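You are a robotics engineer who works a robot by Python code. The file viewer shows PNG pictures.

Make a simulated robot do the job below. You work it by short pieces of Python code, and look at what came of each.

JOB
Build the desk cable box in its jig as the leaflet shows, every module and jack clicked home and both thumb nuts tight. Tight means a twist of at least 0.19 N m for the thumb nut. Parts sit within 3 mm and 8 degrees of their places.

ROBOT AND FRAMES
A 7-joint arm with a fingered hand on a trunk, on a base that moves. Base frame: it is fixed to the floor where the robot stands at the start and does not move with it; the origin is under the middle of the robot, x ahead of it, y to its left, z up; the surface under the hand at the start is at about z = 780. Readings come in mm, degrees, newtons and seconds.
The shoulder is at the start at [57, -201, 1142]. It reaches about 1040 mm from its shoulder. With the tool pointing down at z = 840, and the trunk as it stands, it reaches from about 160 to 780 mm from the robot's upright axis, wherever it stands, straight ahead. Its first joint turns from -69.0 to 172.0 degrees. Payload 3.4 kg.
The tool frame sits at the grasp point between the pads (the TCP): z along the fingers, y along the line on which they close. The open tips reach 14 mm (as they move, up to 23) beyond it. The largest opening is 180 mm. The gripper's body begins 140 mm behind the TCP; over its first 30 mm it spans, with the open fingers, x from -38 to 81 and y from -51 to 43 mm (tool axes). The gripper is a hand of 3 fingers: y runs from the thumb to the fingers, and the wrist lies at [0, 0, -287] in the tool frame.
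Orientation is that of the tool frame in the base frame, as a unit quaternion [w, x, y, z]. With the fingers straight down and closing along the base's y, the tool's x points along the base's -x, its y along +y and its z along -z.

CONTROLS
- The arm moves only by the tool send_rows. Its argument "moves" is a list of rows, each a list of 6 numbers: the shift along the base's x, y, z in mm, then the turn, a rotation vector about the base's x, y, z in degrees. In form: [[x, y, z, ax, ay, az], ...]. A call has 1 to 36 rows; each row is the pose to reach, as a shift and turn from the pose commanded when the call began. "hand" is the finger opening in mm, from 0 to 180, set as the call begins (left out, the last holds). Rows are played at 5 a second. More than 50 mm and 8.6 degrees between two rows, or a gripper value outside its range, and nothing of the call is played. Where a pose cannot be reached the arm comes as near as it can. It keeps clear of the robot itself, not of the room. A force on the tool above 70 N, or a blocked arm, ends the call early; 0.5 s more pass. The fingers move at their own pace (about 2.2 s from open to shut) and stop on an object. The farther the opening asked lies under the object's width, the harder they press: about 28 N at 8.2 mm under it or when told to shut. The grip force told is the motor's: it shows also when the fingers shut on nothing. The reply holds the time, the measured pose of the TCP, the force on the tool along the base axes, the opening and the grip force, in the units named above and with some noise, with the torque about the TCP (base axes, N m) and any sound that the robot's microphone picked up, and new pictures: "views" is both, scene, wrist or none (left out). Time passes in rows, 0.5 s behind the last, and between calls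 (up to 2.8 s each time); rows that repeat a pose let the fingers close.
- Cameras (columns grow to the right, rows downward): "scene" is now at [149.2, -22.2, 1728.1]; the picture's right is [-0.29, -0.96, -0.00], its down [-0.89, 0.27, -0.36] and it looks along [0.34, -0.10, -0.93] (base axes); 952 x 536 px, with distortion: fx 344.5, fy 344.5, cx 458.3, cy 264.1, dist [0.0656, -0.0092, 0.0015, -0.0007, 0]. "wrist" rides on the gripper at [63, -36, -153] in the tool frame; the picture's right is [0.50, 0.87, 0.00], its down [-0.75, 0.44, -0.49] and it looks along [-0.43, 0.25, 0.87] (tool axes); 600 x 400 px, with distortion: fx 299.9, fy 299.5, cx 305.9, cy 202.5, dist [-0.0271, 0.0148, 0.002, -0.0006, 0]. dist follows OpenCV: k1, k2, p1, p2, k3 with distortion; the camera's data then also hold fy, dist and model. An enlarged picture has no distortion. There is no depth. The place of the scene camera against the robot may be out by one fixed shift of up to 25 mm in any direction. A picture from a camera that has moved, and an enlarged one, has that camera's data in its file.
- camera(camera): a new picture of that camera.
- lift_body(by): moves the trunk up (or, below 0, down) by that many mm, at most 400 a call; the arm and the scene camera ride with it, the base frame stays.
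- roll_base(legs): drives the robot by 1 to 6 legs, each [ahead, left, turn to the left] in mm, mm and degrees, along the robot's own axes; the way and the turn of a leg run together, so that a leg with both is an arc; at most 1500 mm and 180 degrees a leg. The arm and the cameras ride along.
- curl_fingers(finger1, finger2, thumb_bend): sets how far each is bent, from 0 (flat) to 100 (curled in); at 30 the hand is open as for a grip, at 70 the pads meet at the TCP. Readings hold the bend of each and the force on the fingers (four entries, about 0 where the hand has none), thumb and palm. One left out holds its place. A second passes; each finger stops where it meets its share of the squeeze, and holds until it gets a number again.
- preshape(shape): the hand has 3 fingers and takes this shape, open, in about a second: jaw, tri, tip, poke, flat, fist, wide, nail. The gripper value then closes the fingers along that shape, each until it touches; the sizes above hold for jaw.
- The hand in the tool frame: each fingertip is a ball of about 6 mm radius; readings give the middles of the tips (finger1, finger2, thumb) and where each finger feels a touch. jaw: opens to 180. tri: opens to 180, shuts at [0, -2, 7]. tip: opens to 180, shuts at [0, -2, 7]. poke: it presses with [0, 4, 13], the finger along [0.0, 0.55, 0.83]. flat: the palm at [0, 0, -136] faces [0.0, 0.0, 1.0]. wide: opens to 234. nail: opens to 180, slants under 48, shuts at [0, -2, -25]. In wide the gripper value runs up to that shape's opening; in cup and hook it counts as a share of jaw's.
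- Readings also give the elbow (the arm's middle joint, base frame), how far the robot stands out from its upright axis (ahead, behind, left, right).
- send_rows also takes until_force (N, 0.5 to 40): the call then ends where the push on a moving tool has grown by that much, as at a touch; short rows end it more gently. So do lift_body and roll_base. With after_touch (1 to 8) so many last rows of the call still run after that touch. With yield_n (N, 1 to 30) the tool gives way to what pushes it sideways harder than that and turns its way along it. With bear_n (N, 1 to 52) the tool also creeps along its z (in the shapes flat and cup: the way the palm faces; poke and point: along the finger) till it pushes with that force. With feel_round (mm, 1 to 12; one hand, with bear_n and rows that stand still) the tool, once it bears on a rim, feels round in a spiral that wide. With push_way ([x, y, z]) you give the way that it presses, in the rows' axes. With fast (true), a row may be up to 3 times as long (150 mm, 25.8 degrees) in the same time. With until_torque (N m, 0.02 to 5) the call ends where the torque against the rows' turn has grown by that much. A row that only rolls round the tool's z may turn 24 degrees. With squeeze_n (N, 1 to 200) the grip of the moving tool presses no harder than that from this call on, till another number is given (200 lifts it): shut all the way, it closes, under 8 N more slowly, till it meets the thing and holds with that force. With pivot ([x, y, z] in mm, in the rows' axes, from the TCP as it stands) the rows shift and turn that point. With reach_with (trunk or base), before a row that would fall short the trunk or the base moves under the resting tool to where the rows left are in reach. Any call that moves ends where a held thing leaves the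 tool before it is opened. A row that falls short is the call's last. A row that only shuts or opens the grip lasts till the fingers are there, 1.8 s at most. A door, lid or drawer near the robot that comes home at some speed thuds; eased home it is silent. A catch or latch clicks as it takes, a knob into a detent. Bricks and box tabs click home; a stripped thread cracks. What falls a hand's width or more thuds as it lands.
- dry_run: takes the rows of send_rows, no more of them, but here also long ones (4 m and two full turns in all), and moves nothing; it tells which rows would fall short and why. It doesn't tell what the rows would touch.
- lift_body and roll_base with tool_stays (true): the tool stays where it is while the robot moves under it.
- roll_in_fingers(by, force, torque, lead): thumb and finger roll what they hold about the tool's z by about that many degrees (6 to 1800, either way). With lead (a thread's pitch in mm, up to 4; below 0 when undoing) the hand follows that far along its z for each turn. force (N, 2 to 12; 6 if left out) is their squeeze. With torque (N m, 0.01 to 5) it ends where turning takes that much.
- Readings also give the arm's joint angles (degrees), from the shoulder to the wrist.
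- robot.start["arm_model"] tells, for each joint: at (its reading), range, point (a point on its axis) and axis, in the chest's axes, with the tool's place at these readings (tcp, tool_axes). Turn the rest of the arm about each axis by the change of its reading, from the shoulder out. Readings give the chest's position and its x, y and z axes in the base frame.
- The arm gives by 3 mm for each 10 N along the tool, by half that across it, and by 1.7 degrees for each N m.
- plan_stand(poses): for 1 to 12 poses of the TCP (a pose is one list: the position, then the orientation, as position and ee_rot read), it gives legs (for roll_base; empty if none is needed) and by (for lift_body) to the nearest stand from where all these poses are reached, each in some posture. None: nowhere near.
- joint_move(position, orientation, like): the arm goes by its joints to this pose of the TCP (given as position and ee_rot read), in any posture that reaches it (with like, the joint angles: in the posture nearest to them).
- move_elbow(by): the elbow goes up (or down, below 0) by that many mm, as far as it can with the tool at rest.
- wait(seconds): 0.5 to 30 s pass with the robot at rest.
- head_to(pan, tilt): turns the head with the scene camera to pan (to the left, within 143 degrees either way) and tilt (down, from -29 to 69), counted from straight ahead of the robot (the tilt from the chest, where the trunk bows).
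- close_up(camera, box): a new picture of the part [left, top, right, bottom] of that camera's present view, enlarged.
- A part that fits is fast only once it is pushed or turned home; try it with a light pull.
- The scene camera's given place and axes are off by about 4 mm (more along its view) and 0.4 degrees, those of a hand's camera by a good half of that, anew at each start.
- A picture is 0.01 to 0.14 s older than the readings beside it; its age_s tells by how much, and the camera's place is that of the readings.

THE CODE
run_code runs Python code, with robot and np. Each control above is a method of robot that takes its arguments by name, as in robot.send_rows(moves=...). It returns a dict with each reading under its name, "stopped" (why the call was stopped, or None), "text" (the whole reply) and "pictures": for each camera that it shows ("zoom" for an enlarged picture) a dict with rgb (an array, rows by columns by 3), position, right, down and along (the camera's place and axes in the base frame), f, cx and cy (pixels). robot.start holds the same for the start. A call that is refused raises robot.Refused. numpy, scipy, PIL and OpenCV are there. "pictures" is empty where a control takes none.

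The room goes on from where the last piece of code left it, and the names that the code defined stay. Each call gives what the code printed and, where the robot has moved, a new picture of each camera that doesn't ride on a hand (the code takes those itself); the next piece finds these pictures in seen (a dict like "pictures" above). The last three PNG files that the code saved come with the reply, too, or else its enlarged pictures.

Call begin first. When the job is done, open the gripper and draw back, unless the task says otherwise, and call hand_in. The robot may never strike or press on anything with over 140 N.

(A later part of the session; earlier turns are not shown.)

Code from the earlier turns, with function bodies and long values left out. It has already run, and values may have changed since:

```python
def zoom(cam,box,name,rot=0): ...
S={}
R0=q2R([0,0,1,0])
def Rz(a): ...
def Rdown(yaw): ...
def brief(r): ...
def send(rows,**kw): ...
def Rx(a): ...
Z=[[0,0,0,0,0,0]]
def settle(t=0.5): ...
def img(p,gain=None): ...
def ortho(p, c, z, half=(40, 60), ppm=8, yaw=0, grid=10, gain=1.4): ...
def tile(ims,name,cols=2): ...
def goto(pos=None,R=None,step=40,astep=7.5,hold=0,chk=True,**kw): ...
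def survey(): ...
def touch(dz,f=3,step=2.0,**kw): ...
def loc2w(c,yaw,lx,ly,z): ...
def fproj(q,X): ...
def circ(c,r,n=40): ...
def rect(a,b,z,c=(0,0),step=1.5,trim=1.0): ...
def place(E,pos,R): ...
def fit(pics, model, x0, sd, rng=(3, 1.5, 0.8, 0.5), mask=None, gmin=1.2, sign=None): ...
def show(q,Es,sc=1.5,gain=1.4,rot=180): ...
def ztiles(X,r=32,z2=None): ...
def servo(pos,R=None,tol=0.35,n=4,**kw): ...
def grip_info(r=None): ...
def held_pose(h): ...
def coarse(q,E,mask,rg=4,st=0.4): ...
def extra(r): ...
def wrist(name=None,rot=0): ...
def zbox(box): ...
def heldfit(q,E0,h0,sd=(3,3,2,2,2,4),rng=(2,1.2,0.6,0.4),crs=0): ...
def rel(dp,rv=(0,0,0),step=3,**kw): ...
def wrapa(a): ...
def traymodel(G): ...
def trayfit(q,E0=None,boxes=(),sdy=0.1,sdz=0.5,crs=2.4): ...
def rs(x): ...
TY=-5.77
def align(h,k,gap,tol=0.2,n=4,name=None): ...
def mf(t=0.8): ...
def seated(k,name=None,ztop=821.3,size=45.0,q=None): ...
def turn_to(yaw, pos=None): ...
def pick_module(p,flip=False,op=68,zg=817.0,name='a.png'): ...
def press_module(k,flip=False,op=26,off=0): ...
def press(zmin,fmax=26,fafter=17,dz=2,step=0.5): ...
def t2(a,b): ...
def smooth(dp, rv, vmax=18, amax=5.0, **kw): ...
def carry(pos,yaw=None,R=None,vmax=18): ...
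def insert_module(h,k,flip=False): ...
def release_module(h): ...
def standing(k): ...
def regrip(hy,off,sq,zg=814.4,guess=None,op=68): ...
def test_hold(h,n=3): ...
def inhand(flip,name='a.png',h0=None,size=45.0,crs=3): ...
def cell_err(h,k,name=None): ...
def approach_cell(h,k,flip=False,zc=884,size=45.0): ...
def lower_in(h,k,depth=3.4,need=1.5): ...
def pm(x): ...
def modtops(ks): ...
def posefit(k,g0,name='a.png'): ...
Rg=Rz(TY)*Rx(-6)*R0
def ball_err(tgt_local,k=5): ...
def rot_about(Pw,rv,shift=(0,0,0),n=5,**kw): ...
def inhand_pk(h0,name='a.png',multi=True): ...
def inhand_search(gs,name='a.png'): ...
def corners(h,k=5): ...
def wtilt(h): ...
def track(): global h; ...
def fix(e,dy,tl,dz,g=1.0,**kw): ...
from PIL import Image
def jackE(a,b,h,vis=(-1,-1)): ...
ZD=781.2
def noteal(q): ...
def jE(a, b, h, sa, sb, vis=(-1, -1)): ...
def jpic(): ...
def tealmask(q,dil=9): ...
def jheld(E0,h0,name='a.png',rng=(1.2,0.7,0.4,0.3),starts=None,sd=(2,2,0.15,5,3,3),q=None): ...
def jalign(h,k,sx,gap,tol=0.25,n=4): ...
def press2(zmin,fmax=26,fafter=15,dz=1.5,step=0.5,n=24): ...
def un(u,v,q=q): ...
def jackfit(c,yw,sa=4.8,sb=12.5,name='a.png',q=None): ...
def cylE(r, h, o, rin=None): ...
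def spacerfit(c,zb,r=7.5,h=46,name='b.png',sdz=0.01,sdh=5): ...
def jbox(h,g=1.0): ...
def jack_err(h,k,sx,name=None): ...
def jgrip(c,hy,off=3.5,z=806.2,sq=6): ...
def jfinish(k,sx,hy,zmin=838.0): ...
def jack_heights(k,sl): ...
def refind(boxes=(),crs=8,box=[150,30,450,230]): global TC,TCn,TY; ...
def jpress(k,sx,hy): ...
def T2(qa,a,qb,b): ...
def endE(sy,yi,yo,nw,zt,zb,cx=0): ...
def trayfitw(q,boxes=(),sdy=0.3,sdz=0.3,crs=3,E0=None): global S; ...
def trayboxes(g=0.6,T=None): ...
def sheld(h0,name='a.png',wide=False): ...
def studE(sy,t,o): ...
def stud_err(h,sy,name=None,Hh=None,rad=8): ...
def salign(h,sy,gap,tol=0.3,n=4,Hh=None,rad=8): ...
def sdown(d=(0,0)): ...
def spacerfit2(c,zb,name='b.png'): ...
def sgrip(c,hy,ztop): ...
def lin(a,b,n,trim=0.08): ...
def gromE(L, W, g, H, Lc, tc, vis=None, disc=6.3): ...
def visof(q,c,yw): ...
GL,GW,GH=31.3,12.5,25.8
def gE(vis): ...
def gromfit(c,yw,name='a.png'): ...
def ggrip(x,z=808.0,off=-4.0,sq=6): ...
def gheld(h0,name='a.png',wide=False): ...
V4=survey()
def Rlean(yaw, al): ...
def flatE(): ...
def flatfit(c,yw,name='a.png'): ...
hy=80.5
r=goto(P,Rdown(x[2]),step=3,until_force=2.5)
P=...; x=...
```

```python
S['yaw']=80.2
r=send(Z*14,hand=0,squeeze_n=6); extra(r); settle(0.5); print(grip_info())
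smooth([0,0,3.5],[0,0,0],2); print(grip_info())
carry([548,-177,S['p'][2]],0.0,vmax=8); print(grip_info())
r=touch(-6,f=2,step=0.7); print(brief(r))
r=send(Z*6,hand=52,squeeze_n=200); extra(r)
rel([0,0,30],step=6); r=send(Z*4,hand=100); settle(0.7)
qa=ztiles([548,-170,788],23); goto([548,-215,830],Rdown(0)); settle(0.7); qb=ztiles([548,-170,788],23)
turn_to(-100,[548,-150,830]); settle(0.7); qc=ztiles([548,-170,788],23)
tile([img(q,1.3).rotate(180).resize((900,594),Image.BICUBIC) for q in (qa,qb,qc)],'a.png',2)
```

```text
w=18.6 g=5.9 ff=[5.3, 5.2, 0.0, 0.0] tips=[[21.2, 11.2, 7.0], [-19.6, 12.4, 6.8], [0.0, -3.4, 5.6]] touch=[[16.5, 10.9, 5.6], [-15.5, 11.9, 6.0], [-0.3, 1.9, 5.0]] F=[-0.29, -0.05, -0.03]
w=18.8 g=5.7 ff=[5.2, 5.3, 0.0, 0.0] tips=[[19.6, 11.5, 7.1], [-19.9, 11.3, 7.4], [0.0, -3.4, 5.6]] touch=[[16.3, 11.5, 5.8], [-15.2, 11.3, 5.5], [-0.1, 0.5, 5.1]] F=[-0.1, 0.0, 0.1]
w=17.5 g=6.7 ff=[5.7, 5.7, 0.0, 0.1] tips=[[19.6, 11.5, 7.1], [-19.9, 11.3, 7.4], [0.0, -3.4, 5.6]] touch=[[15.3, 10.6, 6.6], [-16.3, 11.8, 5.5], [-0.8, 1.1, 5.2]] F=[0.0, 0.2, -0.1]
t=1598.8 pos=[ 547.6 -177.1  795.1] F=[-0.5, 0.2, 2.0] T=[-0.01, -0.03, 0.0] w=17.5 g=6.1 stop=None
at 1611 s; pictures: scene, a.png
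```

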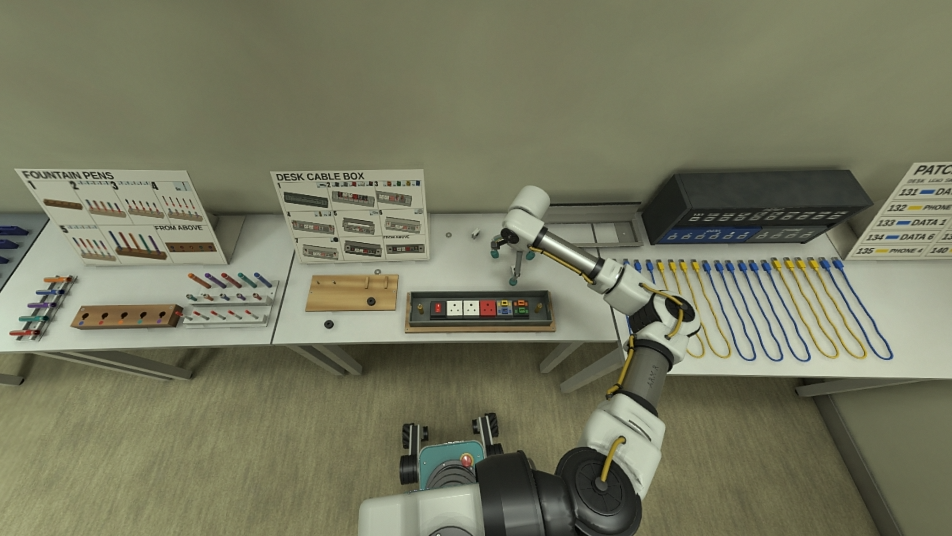

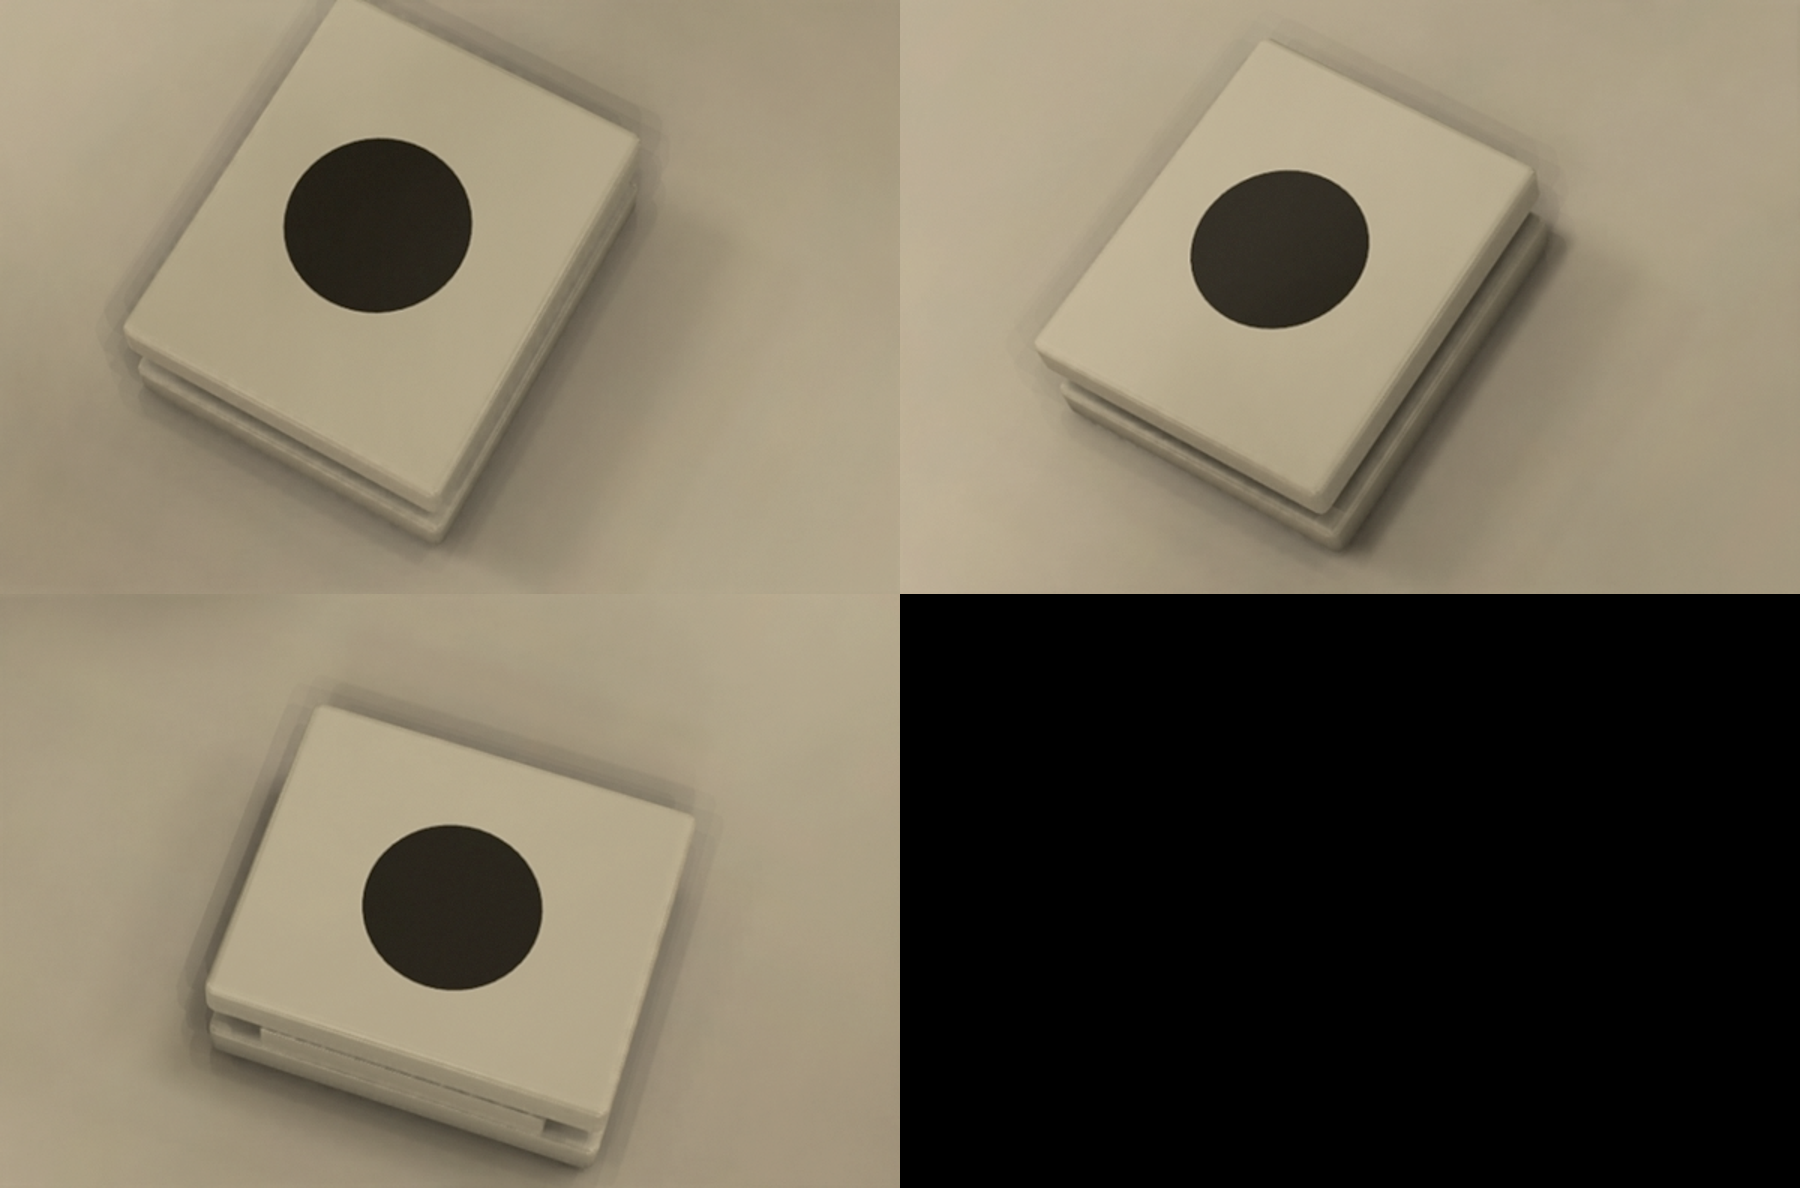

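```python
turn_to(0,[548,-170,860]); x=flatfit((548,-165),0,None); gx=x.copy()
AL=52; Rg=Rlean(gx[2],AL)
def tcp_line(Pl,R,yl=11.6): return np.array(Pl)-R.apply([0,yl,7])
Pl=loc2w(gx[:2],gx[2],0,5.0,ZD+8.4)
r=send(Z*4,hand=44)
r=goto(tcp_line(Pl+[0,0,60],Rg),Rg,astep=5,until_force=4); print(brief(r)); settle(0.5)
z=zoom('scene',[380,170,620,305],'b.png')
r=goto(tcp_line(Pl+[0,0,16],Rg),Rg,step=8,until_force=3); print(brief(r)); settle(0.5)
x=flatfit(gx[:2],gx[2]); wrist('w.png',180); print(S['r']['joint angles'],S['r']['elbow'])
```

```text
Traceback (most recent call last):
  File "code177", line 1, in <module>
    turn_to(0,[548,-170,860]); x=flatfit((548,-165),0,None); gx=x.copy()
                                 ~~~~~~~^^^^^^^^^^^^^^^^^^^
  File "code175", line 6, in flatfit
    x0=np.array([c[0],c[1],yw]); x0[:2]+=coarse(q,m(x0),lambda q,X:np.ones(len(X),bool),4,0.4)
                                 ^^^^^^^^^^^^^^^^^^^^^^^^^^^^^^^^^^^^^^^^^^^^^^^^^^^^^^^^^^^^^
numpy._core._exceptions._UFuncOutputCastingError: Cannot cast ufunc 'add' output from dtype('float64') to dtype('int64') with casting rule 'same_kind'
at 1615 s; pictures: scene, 2539_zoom.png
```

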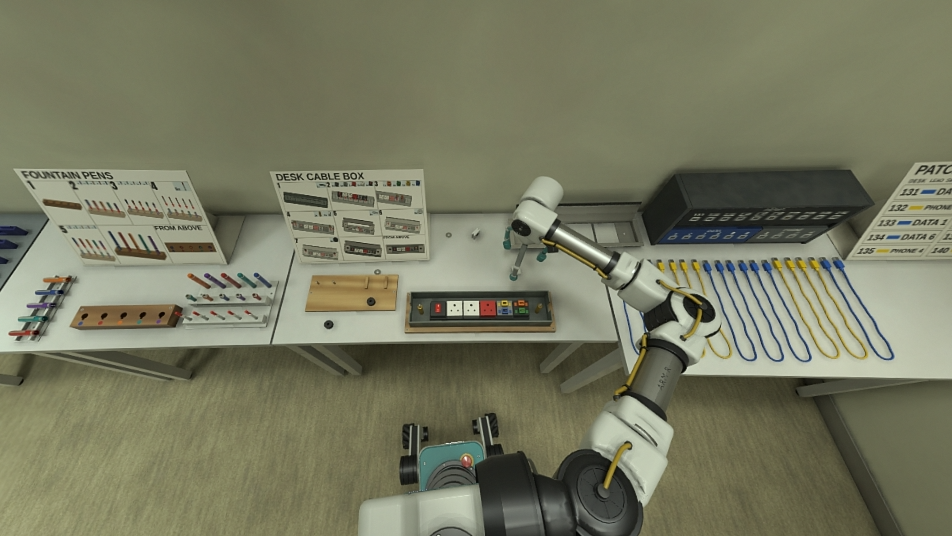

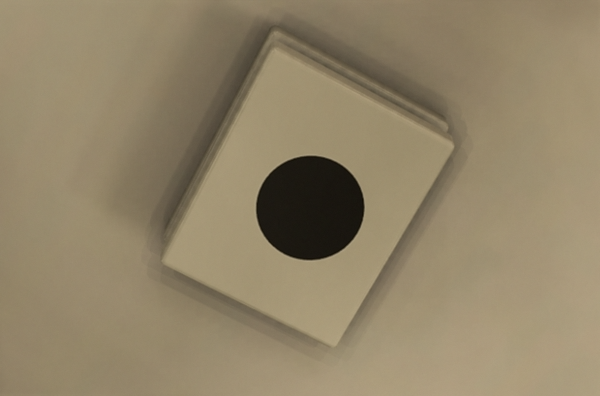

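```python
def flatE():
    return np.concatenate([rect(GL-0.3,GH-0.3,0,step=1.0,trim=1.5),circ((0,0.6,0.05),6.88,40)])
x=flatfit((548.,-165.),0.,None); gx=x.copy()
AL=52; Rg=Rlean(gx[2],AL)
def tcp_line(Pl,R,yl=11.6): return np.array(Pl)-R.apply([0,yl,7])
Pl=loc2w(gx[:2],gx[2],0,5.0,ZD+8.4)
r=send(Z*4,hand=44)
r=goto(tcp_line(Pl+[0,0,60],Rg),Rg,astep=5,until_force=4); print(brief(r)); settle(0.5)
z=zoom('scene',[380,170,620,305],'b.png')
x=flatfit(gx[:2],gx[2]); wrist('w.png',180); print(S['r']['joint angles'],S['r']['elbow'])
```

```text
[ 546.4  -165.29    1.4 ] {'n': 87, 'inl': 87, 'med': 0.028}
t=1620.6 pos=[ 547.2 -161.4  863. ] F=[-0.4, 0.1, 1.3] T=[0.01, -0.02, 0.01] w=43.1 g=0.0 stop=None
[ 545.8  -164.74    0.46] {'n': 86, 'inl': 83, 'med': 0.057}
[101.1, 19.4, -123.5, 96.0, 77.9, -108.4, -16.0] [353.0, -202.5, 1212.8]
at 1622 s; pictures: scene, b.png, a.png, w.png
```

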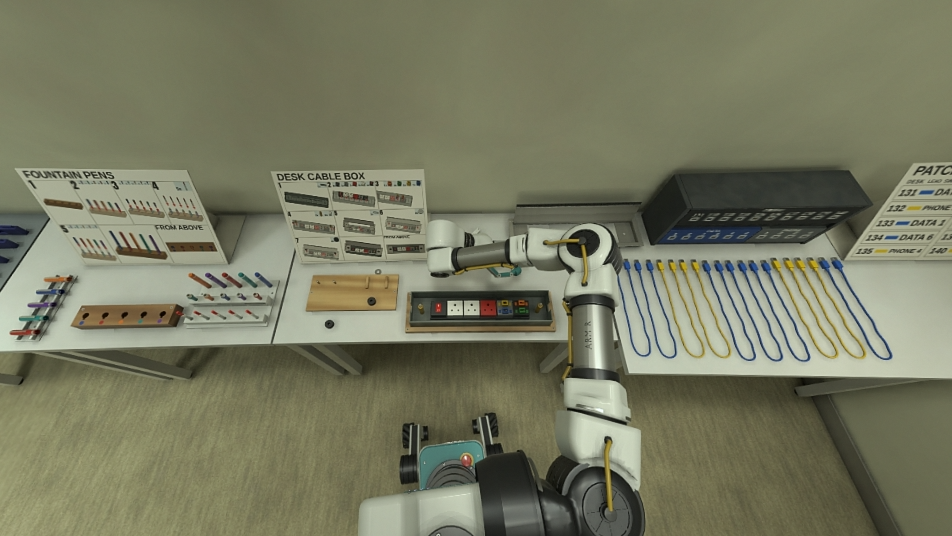

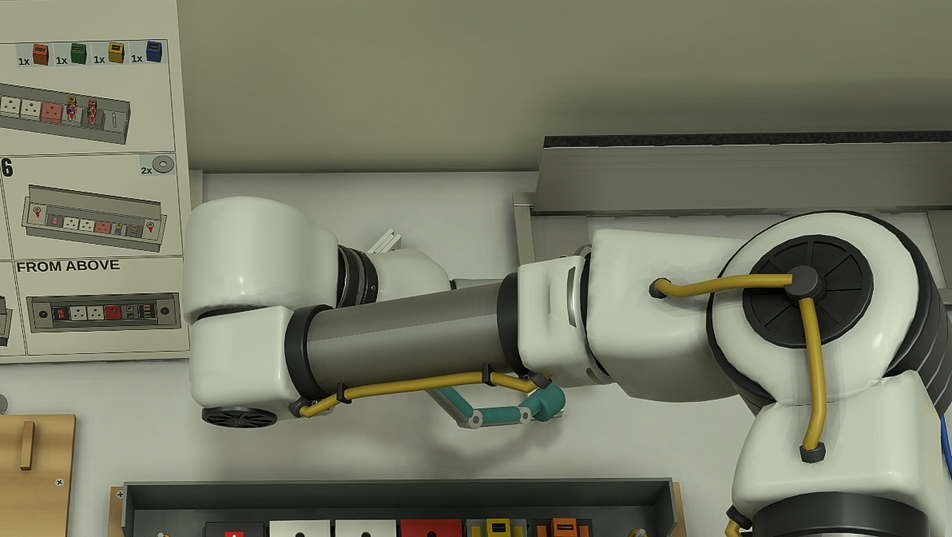

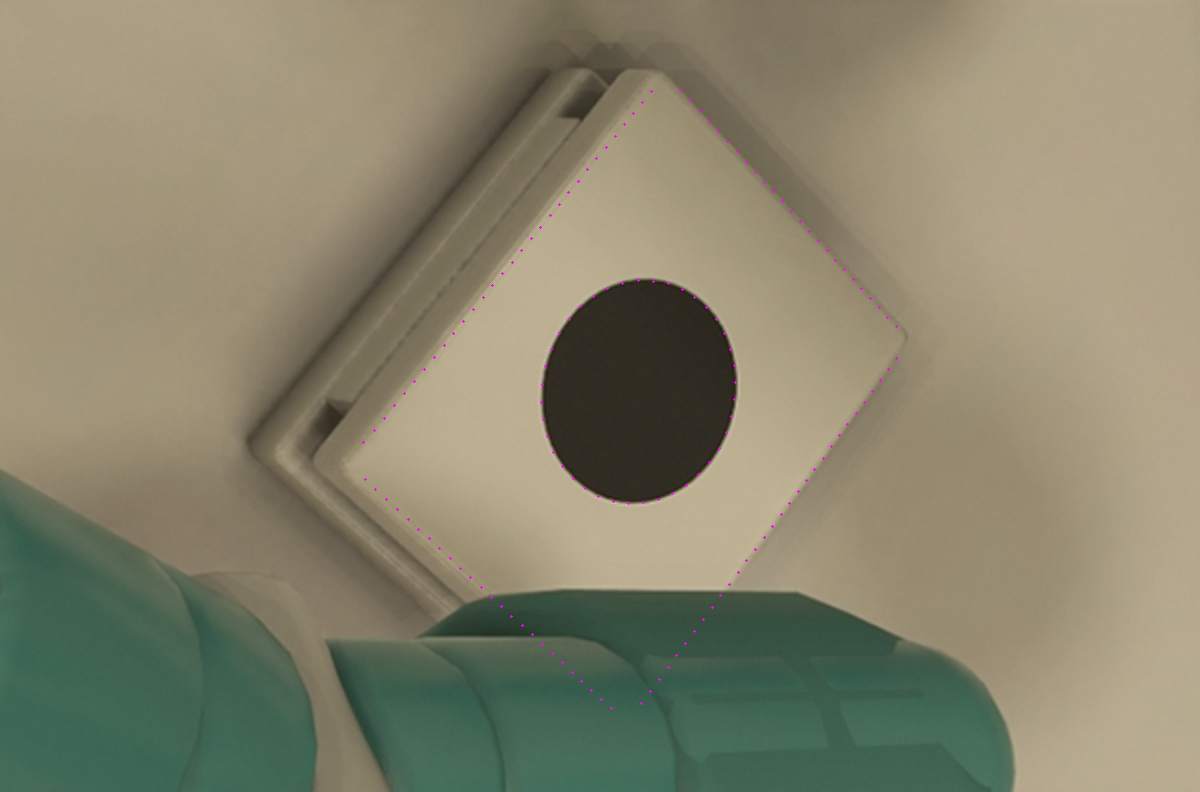

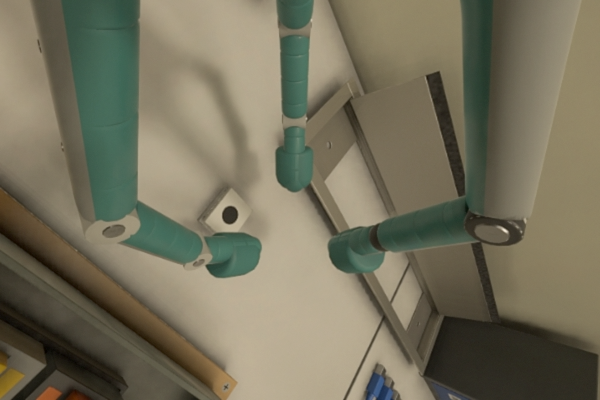

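```python
gx=np.array([546.1,-165.0,0.8]); Rg=Rlean(gx[2],AL); Pl=loc2w(gx[:2],gx[2],0,5.0,ZD+8.4)
r=goto(tcp_line(Pl+[0,0,18],Rg),Rg,step=7,until_force=3); print(brief(r)); servo(tcp_line(Pl+[0,0,18],Rg),Rg,n=2,until_force=3)
for i in range(3):
    x=flatfit(gx[:2],gx[2],None); tips=S['bp']+S['bR'].apply(np.array(S['r']['fingertips'])); mid=S['bp']+S['bR'].apply([0,11.6,7])
    e=loc2w(x[:2],x[2],0,5.0,0)[:2]-mid[:2]; print(np.round(tips,1),e)
    if np.linalg.norm(e)<0.6: break
    rel([e[0],e[1],0])
r=touch(-22,f=2,step=1.2); print(brief(r)); settle(0.5); print(grip_info())
q=ztiles([546,-165,788],32); img(q,1.3).rotate(180).resize((1200,800),Image.BICUBIC).save('a.png')
print(S['bp']+S['bR'].apply(np.array(S['r']['fingertips'])))
```

```text
t=1624.0 pos=[ 545.8 -161.1  820.9] F=[0.3, -0.6, 0.4] T=[0.0, 0.02, 0.03] w=43.1 g=0.0 stop=None
[ 546.1  -165.49    0.89] {'n': 107, 'inl': 101, 'med': 0.043}
[[ 521.  -160.8  807. ]
 [ 570.1 -158.6  807. ]
 [ 546.5 -184.5  840.2]] [-0.23  0.12]
t=1631.4 pos=[ 547.1 -160.2  801.7] F=[-0.1, 0.0, 2.3] T=[0.0, -0.01, 0.01] w=43.1 g=0.0 stop=None
w=43.1 g=0.0 ff=[0.9, 1.3, 0.1, 0.1] tips=[[25.1, 12.9, 7.0], [-23.9, 13.4, 6.3], [0.2, -27.7, 6.9]] touch=[[22.6, 16.3, 15.3], [-22.4, 16.6, 14.8], None] F=[0.09, 0.01, 2.18]
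[[ 521.93 -159.01  787.62]
 [ 570.91 -157.5   787.55]
 [ 547.22 -183.39  819.78]]
at 1632 s; pictures: scene, a.png
```

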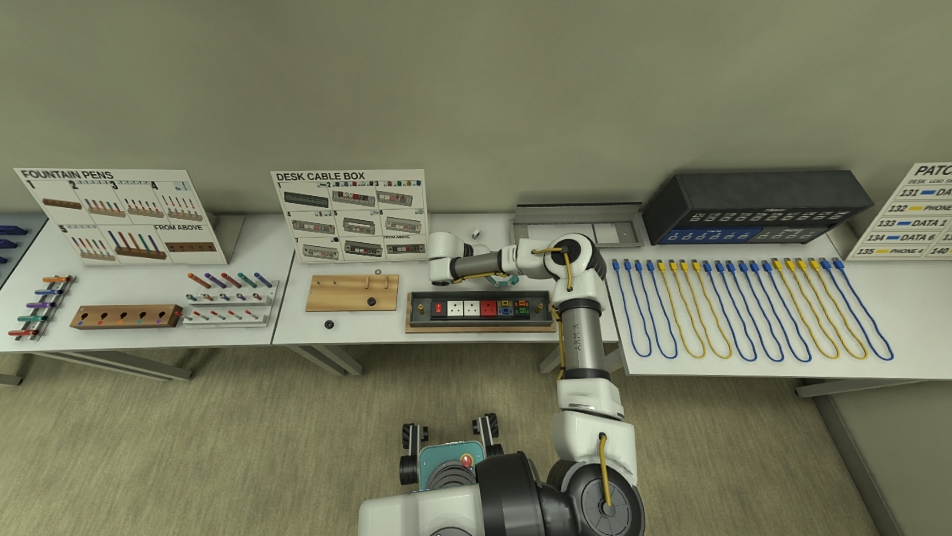

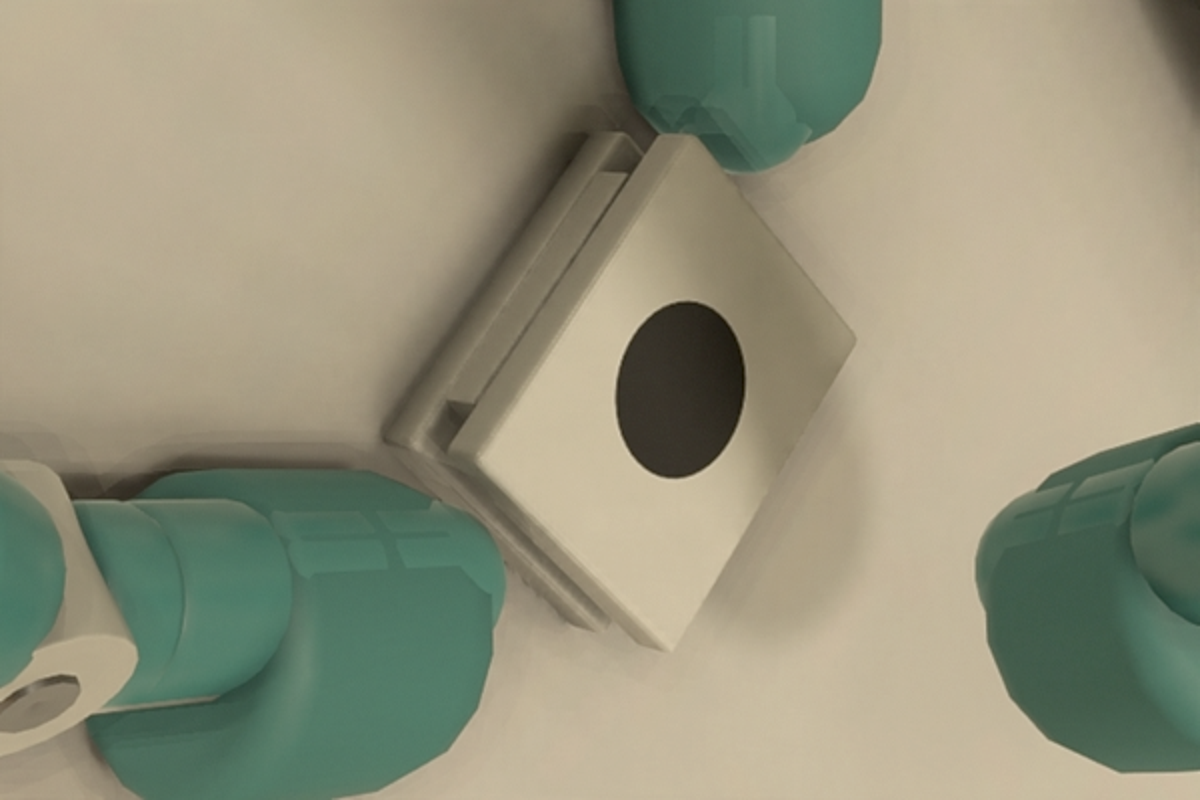

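```python
rel([0,-0.8,0.6],step=1)
r=send(Z*14,hand=0,squeeze_n=7); extra(r); settle(0.5); print(grip_info())
smooth([0,0,17],[0,0,0],4); print(grip_info()); settle(0.5)
def lineP(): return S['bp']+S['bR'].apply(np.mean(np.array(S['r']['fingertips'])[:2],0))
q1=zbox([235,125,365,212])
axg=Rz(gx[2]).apply([1,0,0])
r=rot_about(lineP(),axg*52,n=16); print(brief(r)); settle(0.6); print(grip_info())
q2=zbox([235,125,365,212]); print(lineP())
tile([img(q,1.3).rotate(180).resize((900,600),Image.BICUBIC) for q in (q1,q2)],'a.png',2)
```

```text
w=15.3 g=7.0 ff=[7.5, 7.2, 0.0, 0.0] tips=[[19.9, 10.5, 7.5], [-18.7, 9.9, 7.3], [0.4, -0.8, 5.8]] touch=[[17.0, 10.2, 6.3], [-13.9, 9.9, 4.9], [0.2, 2.9, 7.9]] F=[0.01, 0.28, 0.66]
w=11.9 g=7.0 ff=[4.9, 5.1, 0.0, 0.0] tips=[[19.0, 9.5, 6.8], [-17.3, 8.4, 6.8], [-0.1, 1.1, 4.9]] touch=[[16.6, 11.7, 12.2], [-15.3, 11.5, 12.2], [-0.5, 4.9, 8.5]] F=[0.3, -0.4, -1.0]
t=1644.0 pos=[ 546.1 -172.2  813.7] F=[0.5, 0.3, -0.3] T=[-0.03, 0.0, -0.01] w=11.5 g=7.2 stop=None
w=11.5 g=6.6 ff=[4.6, 4.9, 0.0, 0.1] tips=[[17.9, 8.3, 5.9], [-17.7, 8.6, 6.8], [0.0, 2.1, 4.6]] touch=[[16.9, 9.6, 5.6], [-14.4, 7.8, 7.1], [0.1, 6.0, 7.3]] F=[-0.41, 0.03, 0.11]
[ 545.99 -162.95  807.52]
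at 1645 s; pictures: scene, a.png
```

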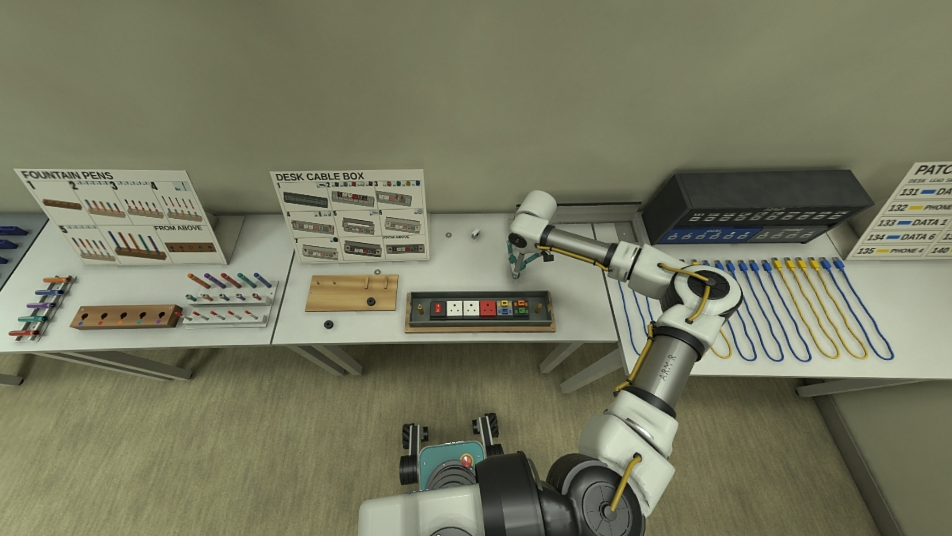

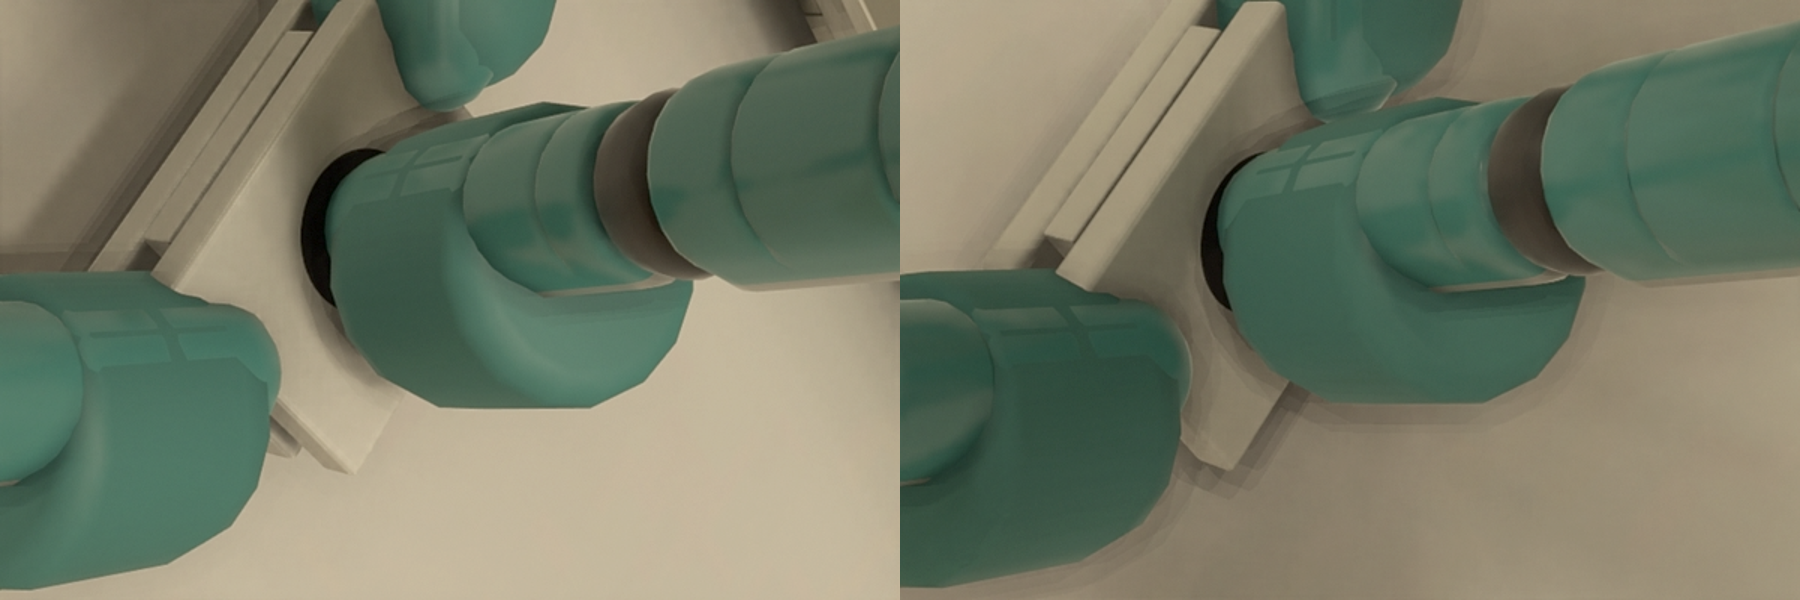

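```python
def gE(vis):
    E=gromE(GL,GW,3.9,GH,22.8,3.0,vis,6.88); E[-30:,2]+=0.6; return E
EG=gE((-1,-1))
settle(0.5); q=tealmask(zbox([240,115,390,215]),7); res=[]
for rx in (-35,-29,-23,-17,-11):
  for hz_ in (-3,0,3):
    h0=np.array([0,15,hz_,rx,0,0.]); d=coarse(q,place(EG,*held_pose(h0)),lambda q,X:q['_teal'][np.clip(fproj(q,X)[:,1].astype(int),0,q['_teal'].shape[0]-1),np.clip(fproj(q,X)[:,0].astype(int),0,q['_teal'].shape[1]-1)]==0,5,0.5); h0[:2]+=d
    m=lambda h: place(EG,*held_pose(h)); hh,inf=fit(q,m,h0,(3,3,3,10,5,5),(1.2,0.7,0.4),gmin=0.6); res.append((inf['inl']*(1-2*inf['med']),hh,inf))
res.sort(key=lambda a:-a[0])
for a in res[:4]: print(a)
h=res[0][1]; show(q,[m(h)],2,1.3).save('a.png'); c,R=held_pose(h)
print(c,[np.round(c+R.apply([0,s_*6.25,-GH]),1) for s_ in(-1,1)])
```

```text
(100.28, array([ -0.78,  16.86,  -0.04, -29.67,   0.44,  -0.56]), {'n': 109, 'inl': 109, 'med': 0.04})
(96.512, array([ -0.79,  16.85,  -0.02, -29.69,   0.38,  -0.67]), {'n': 104, 'inl': 104, 'med': 0.036})
(94.64399999999999, array([ -0.73,  16.92,  -0.17, -29.97,   0.42,  -0.72]), {'n': 99, 'inl': 99, 'med': 0.022})
(94.08, array([ -0.71,  16.94,  -0.2 , -30.  ,   0.41,  -0.76]), {'n': 98, 'inl': 98, 'med': 0.02})
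[ 545.3  -154.54  813.88] [array([ 545.1, -172.8,  794.6]), array([ 545.1, -162. ,  788.4])]
at 1645 s; pictures: scene, a.png
```

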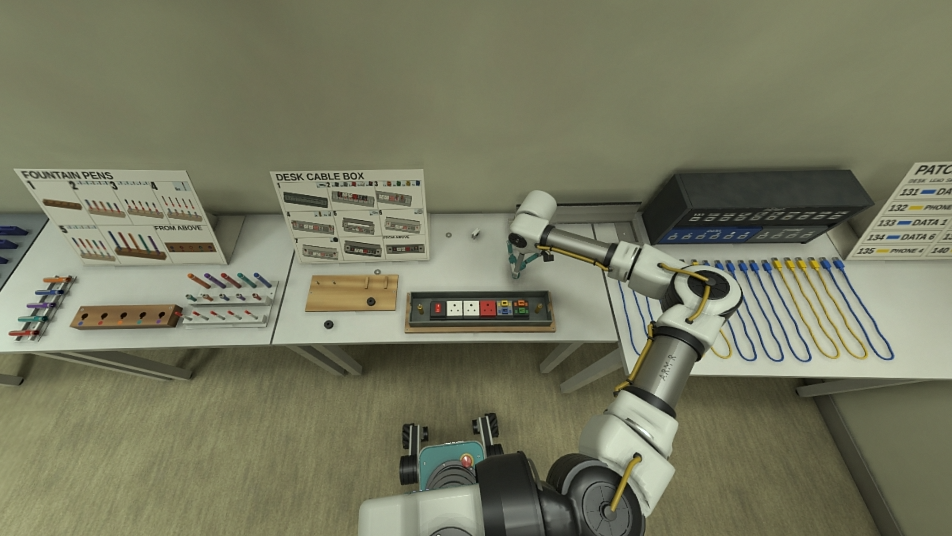

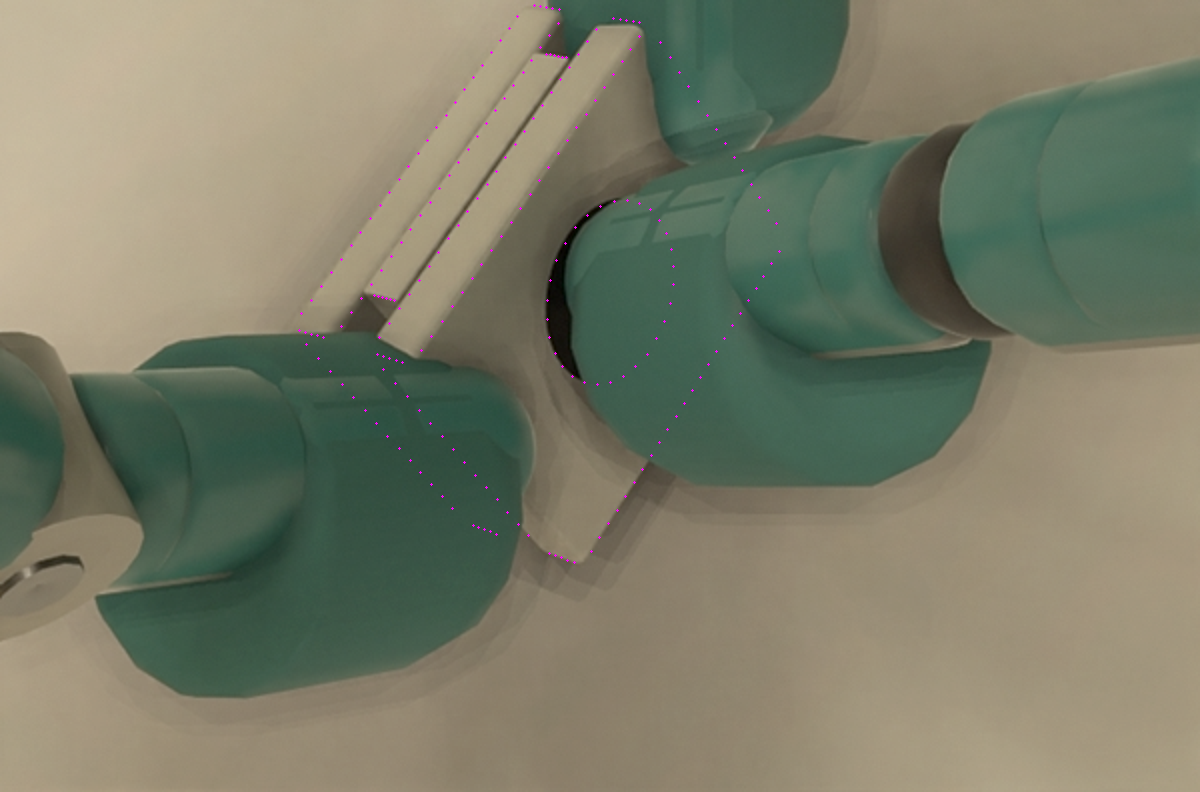

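```python
r=rot_about(lineP(),axg*20,shift=[0,0,-2],n=8); print(brief(r)); settle(0.5); print(grip_info())
q=tealmask(zbox([240,115,390,215]),7); hh,inf=fit(q,m,h,(3,3,3,10,5,5),(1.5,0.8,0.4),gmin=0.6); print(hh,inf); c,R=held_pose(hh)
print(np.degrees(np.arccos(R.apply([0,0,1])[2])),[np.round(c+R.apply([0,s_*6.25,-GH]),1) for s_ in(-1,1)])
r=touch(-8,f=1.5,step=0.6); print(brief(r)); settle(0.5); print(grip_info(),lineP())
q=tealmask(zbox([240,115,390,215]),7); hh,inf=fit(q,m,hh,(3,3,3,10,5,5),(1.5,0.8,0.4),gmin=0.6); c,R=held_pose(hh); print(hh,inf,np.degrees(np.arccos(R.apply([0,0,1])[2])),[np.round(c+R.apply([0,s_*6.25,-GH]),1) for s_ in(-1,1)])
show(q,[m(hh)],2,1.3).save('a.png')
```

```text
t=1647.1 pos=[ 546.8 -173.1  808.3] F=[-0.7, -0.4, 0.7] T=[0.0, 0.03, 0.0] w=11.5 g=6.9 stop=None
w=11.5 g=7.3 ff=[4.7, 4.9, 0.0, 0.0] tips=[[17.9, 8.3, 5.9], [-17.7, 8.6, 6.8], [0.0, 2.1, 4.6]] touch=[[16.9, 8.9, 5.5], [-15.1, 7.8, 7.6], [0.2, 5.4, 6.9]] F=[0.18, 0.06, 0.19]
[ -0.58  17.17  -0.81 -30.66   0.87  -0.13] {'n': 100, 'inl': 100, 'med': 0.033}
11.071594695673562 [array([ 546.2, -167.5,  789.3]), array([ 546. , -155.2,  786.9])]
  ! stopped in row 14: the force on the tool changed by as much as was asked; the commanded pose now lies on the row's line, as far along as the tool got
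t=1651.0 pos=[ 546.4 -172.3  802.5] F=[-0.1, -0.2, 0.3] T=[0.02, 0.03, -0.02] w=11.0 g=6.6 stop=stopped in row 14: the force on the tool changed by as much as was asked; the commanded pose now lies on the row's line, as far along as the tool got
w=11.0 g=6.7 ff=[5.1, 5.3, 0.0, 0.1] tips=[[17.9, 8.3, 5.9], [-17.7, 8.6, 6.8], [0.0, 2.1, 4.6]] touch=[[17.5, 9.5, 5.9], [-15.8, 7.8, 7.6], [0.0, 6.0, 6.9]] F=[0.21, -0.16, 0.7] [ 547.11 -162.74  805.25]
[ -0.39  17.23  -0.89 -28.85   0.58  -0.56] {'n': 96, 'inl': 96, 'med': 0.032} 9.245185619078331 [array([ 545.5, -165.1,  782.7]), array([ 545.4, -152.7,  780.7])]
at 1652 s; pictures: scene, a.png
```

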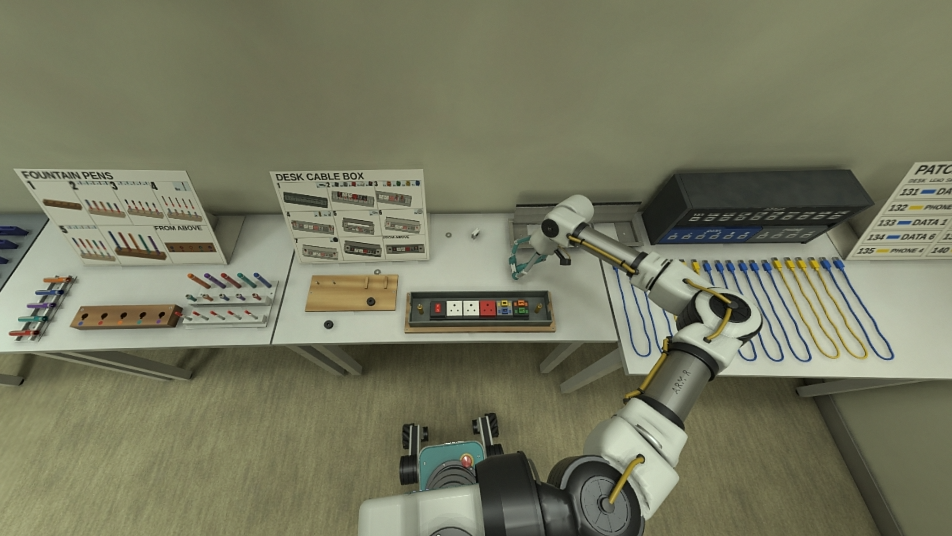

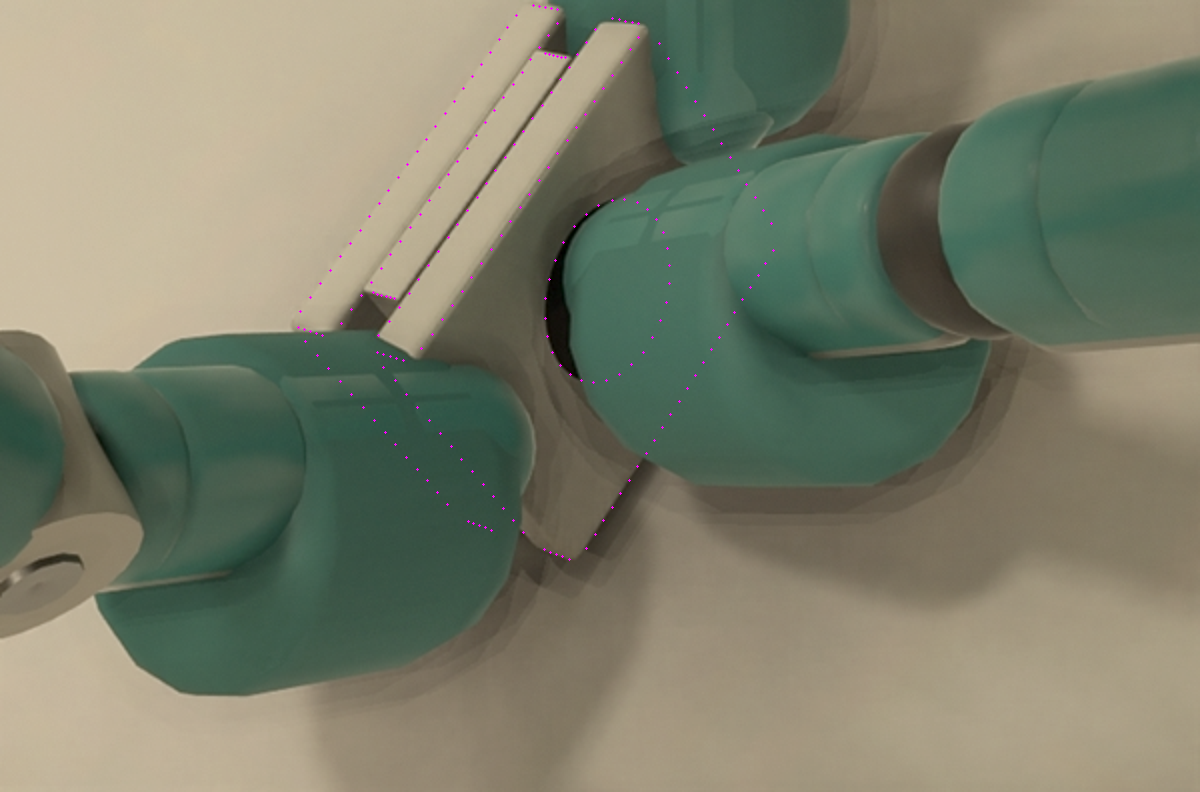

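```python
r=rot_about([545.4,-152.7,781.2],axg*5,n=4); print(brief(r))
r=send(Z*8,hand=44,squeeze_n=200); extra(r); settle(0.5); print(grip_info())
q1=zbox([220,105,390,218])
r=rel([0,0,30],step=4,until_force=3); 
goto([546,-162,850],Rdown(0),hand=70); S['yaw']=0; settle(0.6)
q2=ztiles([546,-159,795],24)
tile([img(q,1.3).rotate(180).resize((900,600),Image.BICUBIC) for q in (q1,q2)],'a.png',2)
```

```text
t=1652.8 pos=[ 545.7 -174.3  801.5] F=[-0.1, -0.7, 0.0] T=[0.01, 0.0, 0.0] w=11.1 g=6.5 stop=None
w=43.5 g=0.0 ff=[0.0, 0.0, 0.1, 0.0] tips=[[23.7, 14.1, 6.5], [-24.7, 13.7, 7.3], [-0.1, -27.4, 7.1]] touch=[None, None, [-0.9, -30.5, 14.2]] F=[-1.13, 3.25, 9.1]
at 1661 s; pictures: scene, a.png
```

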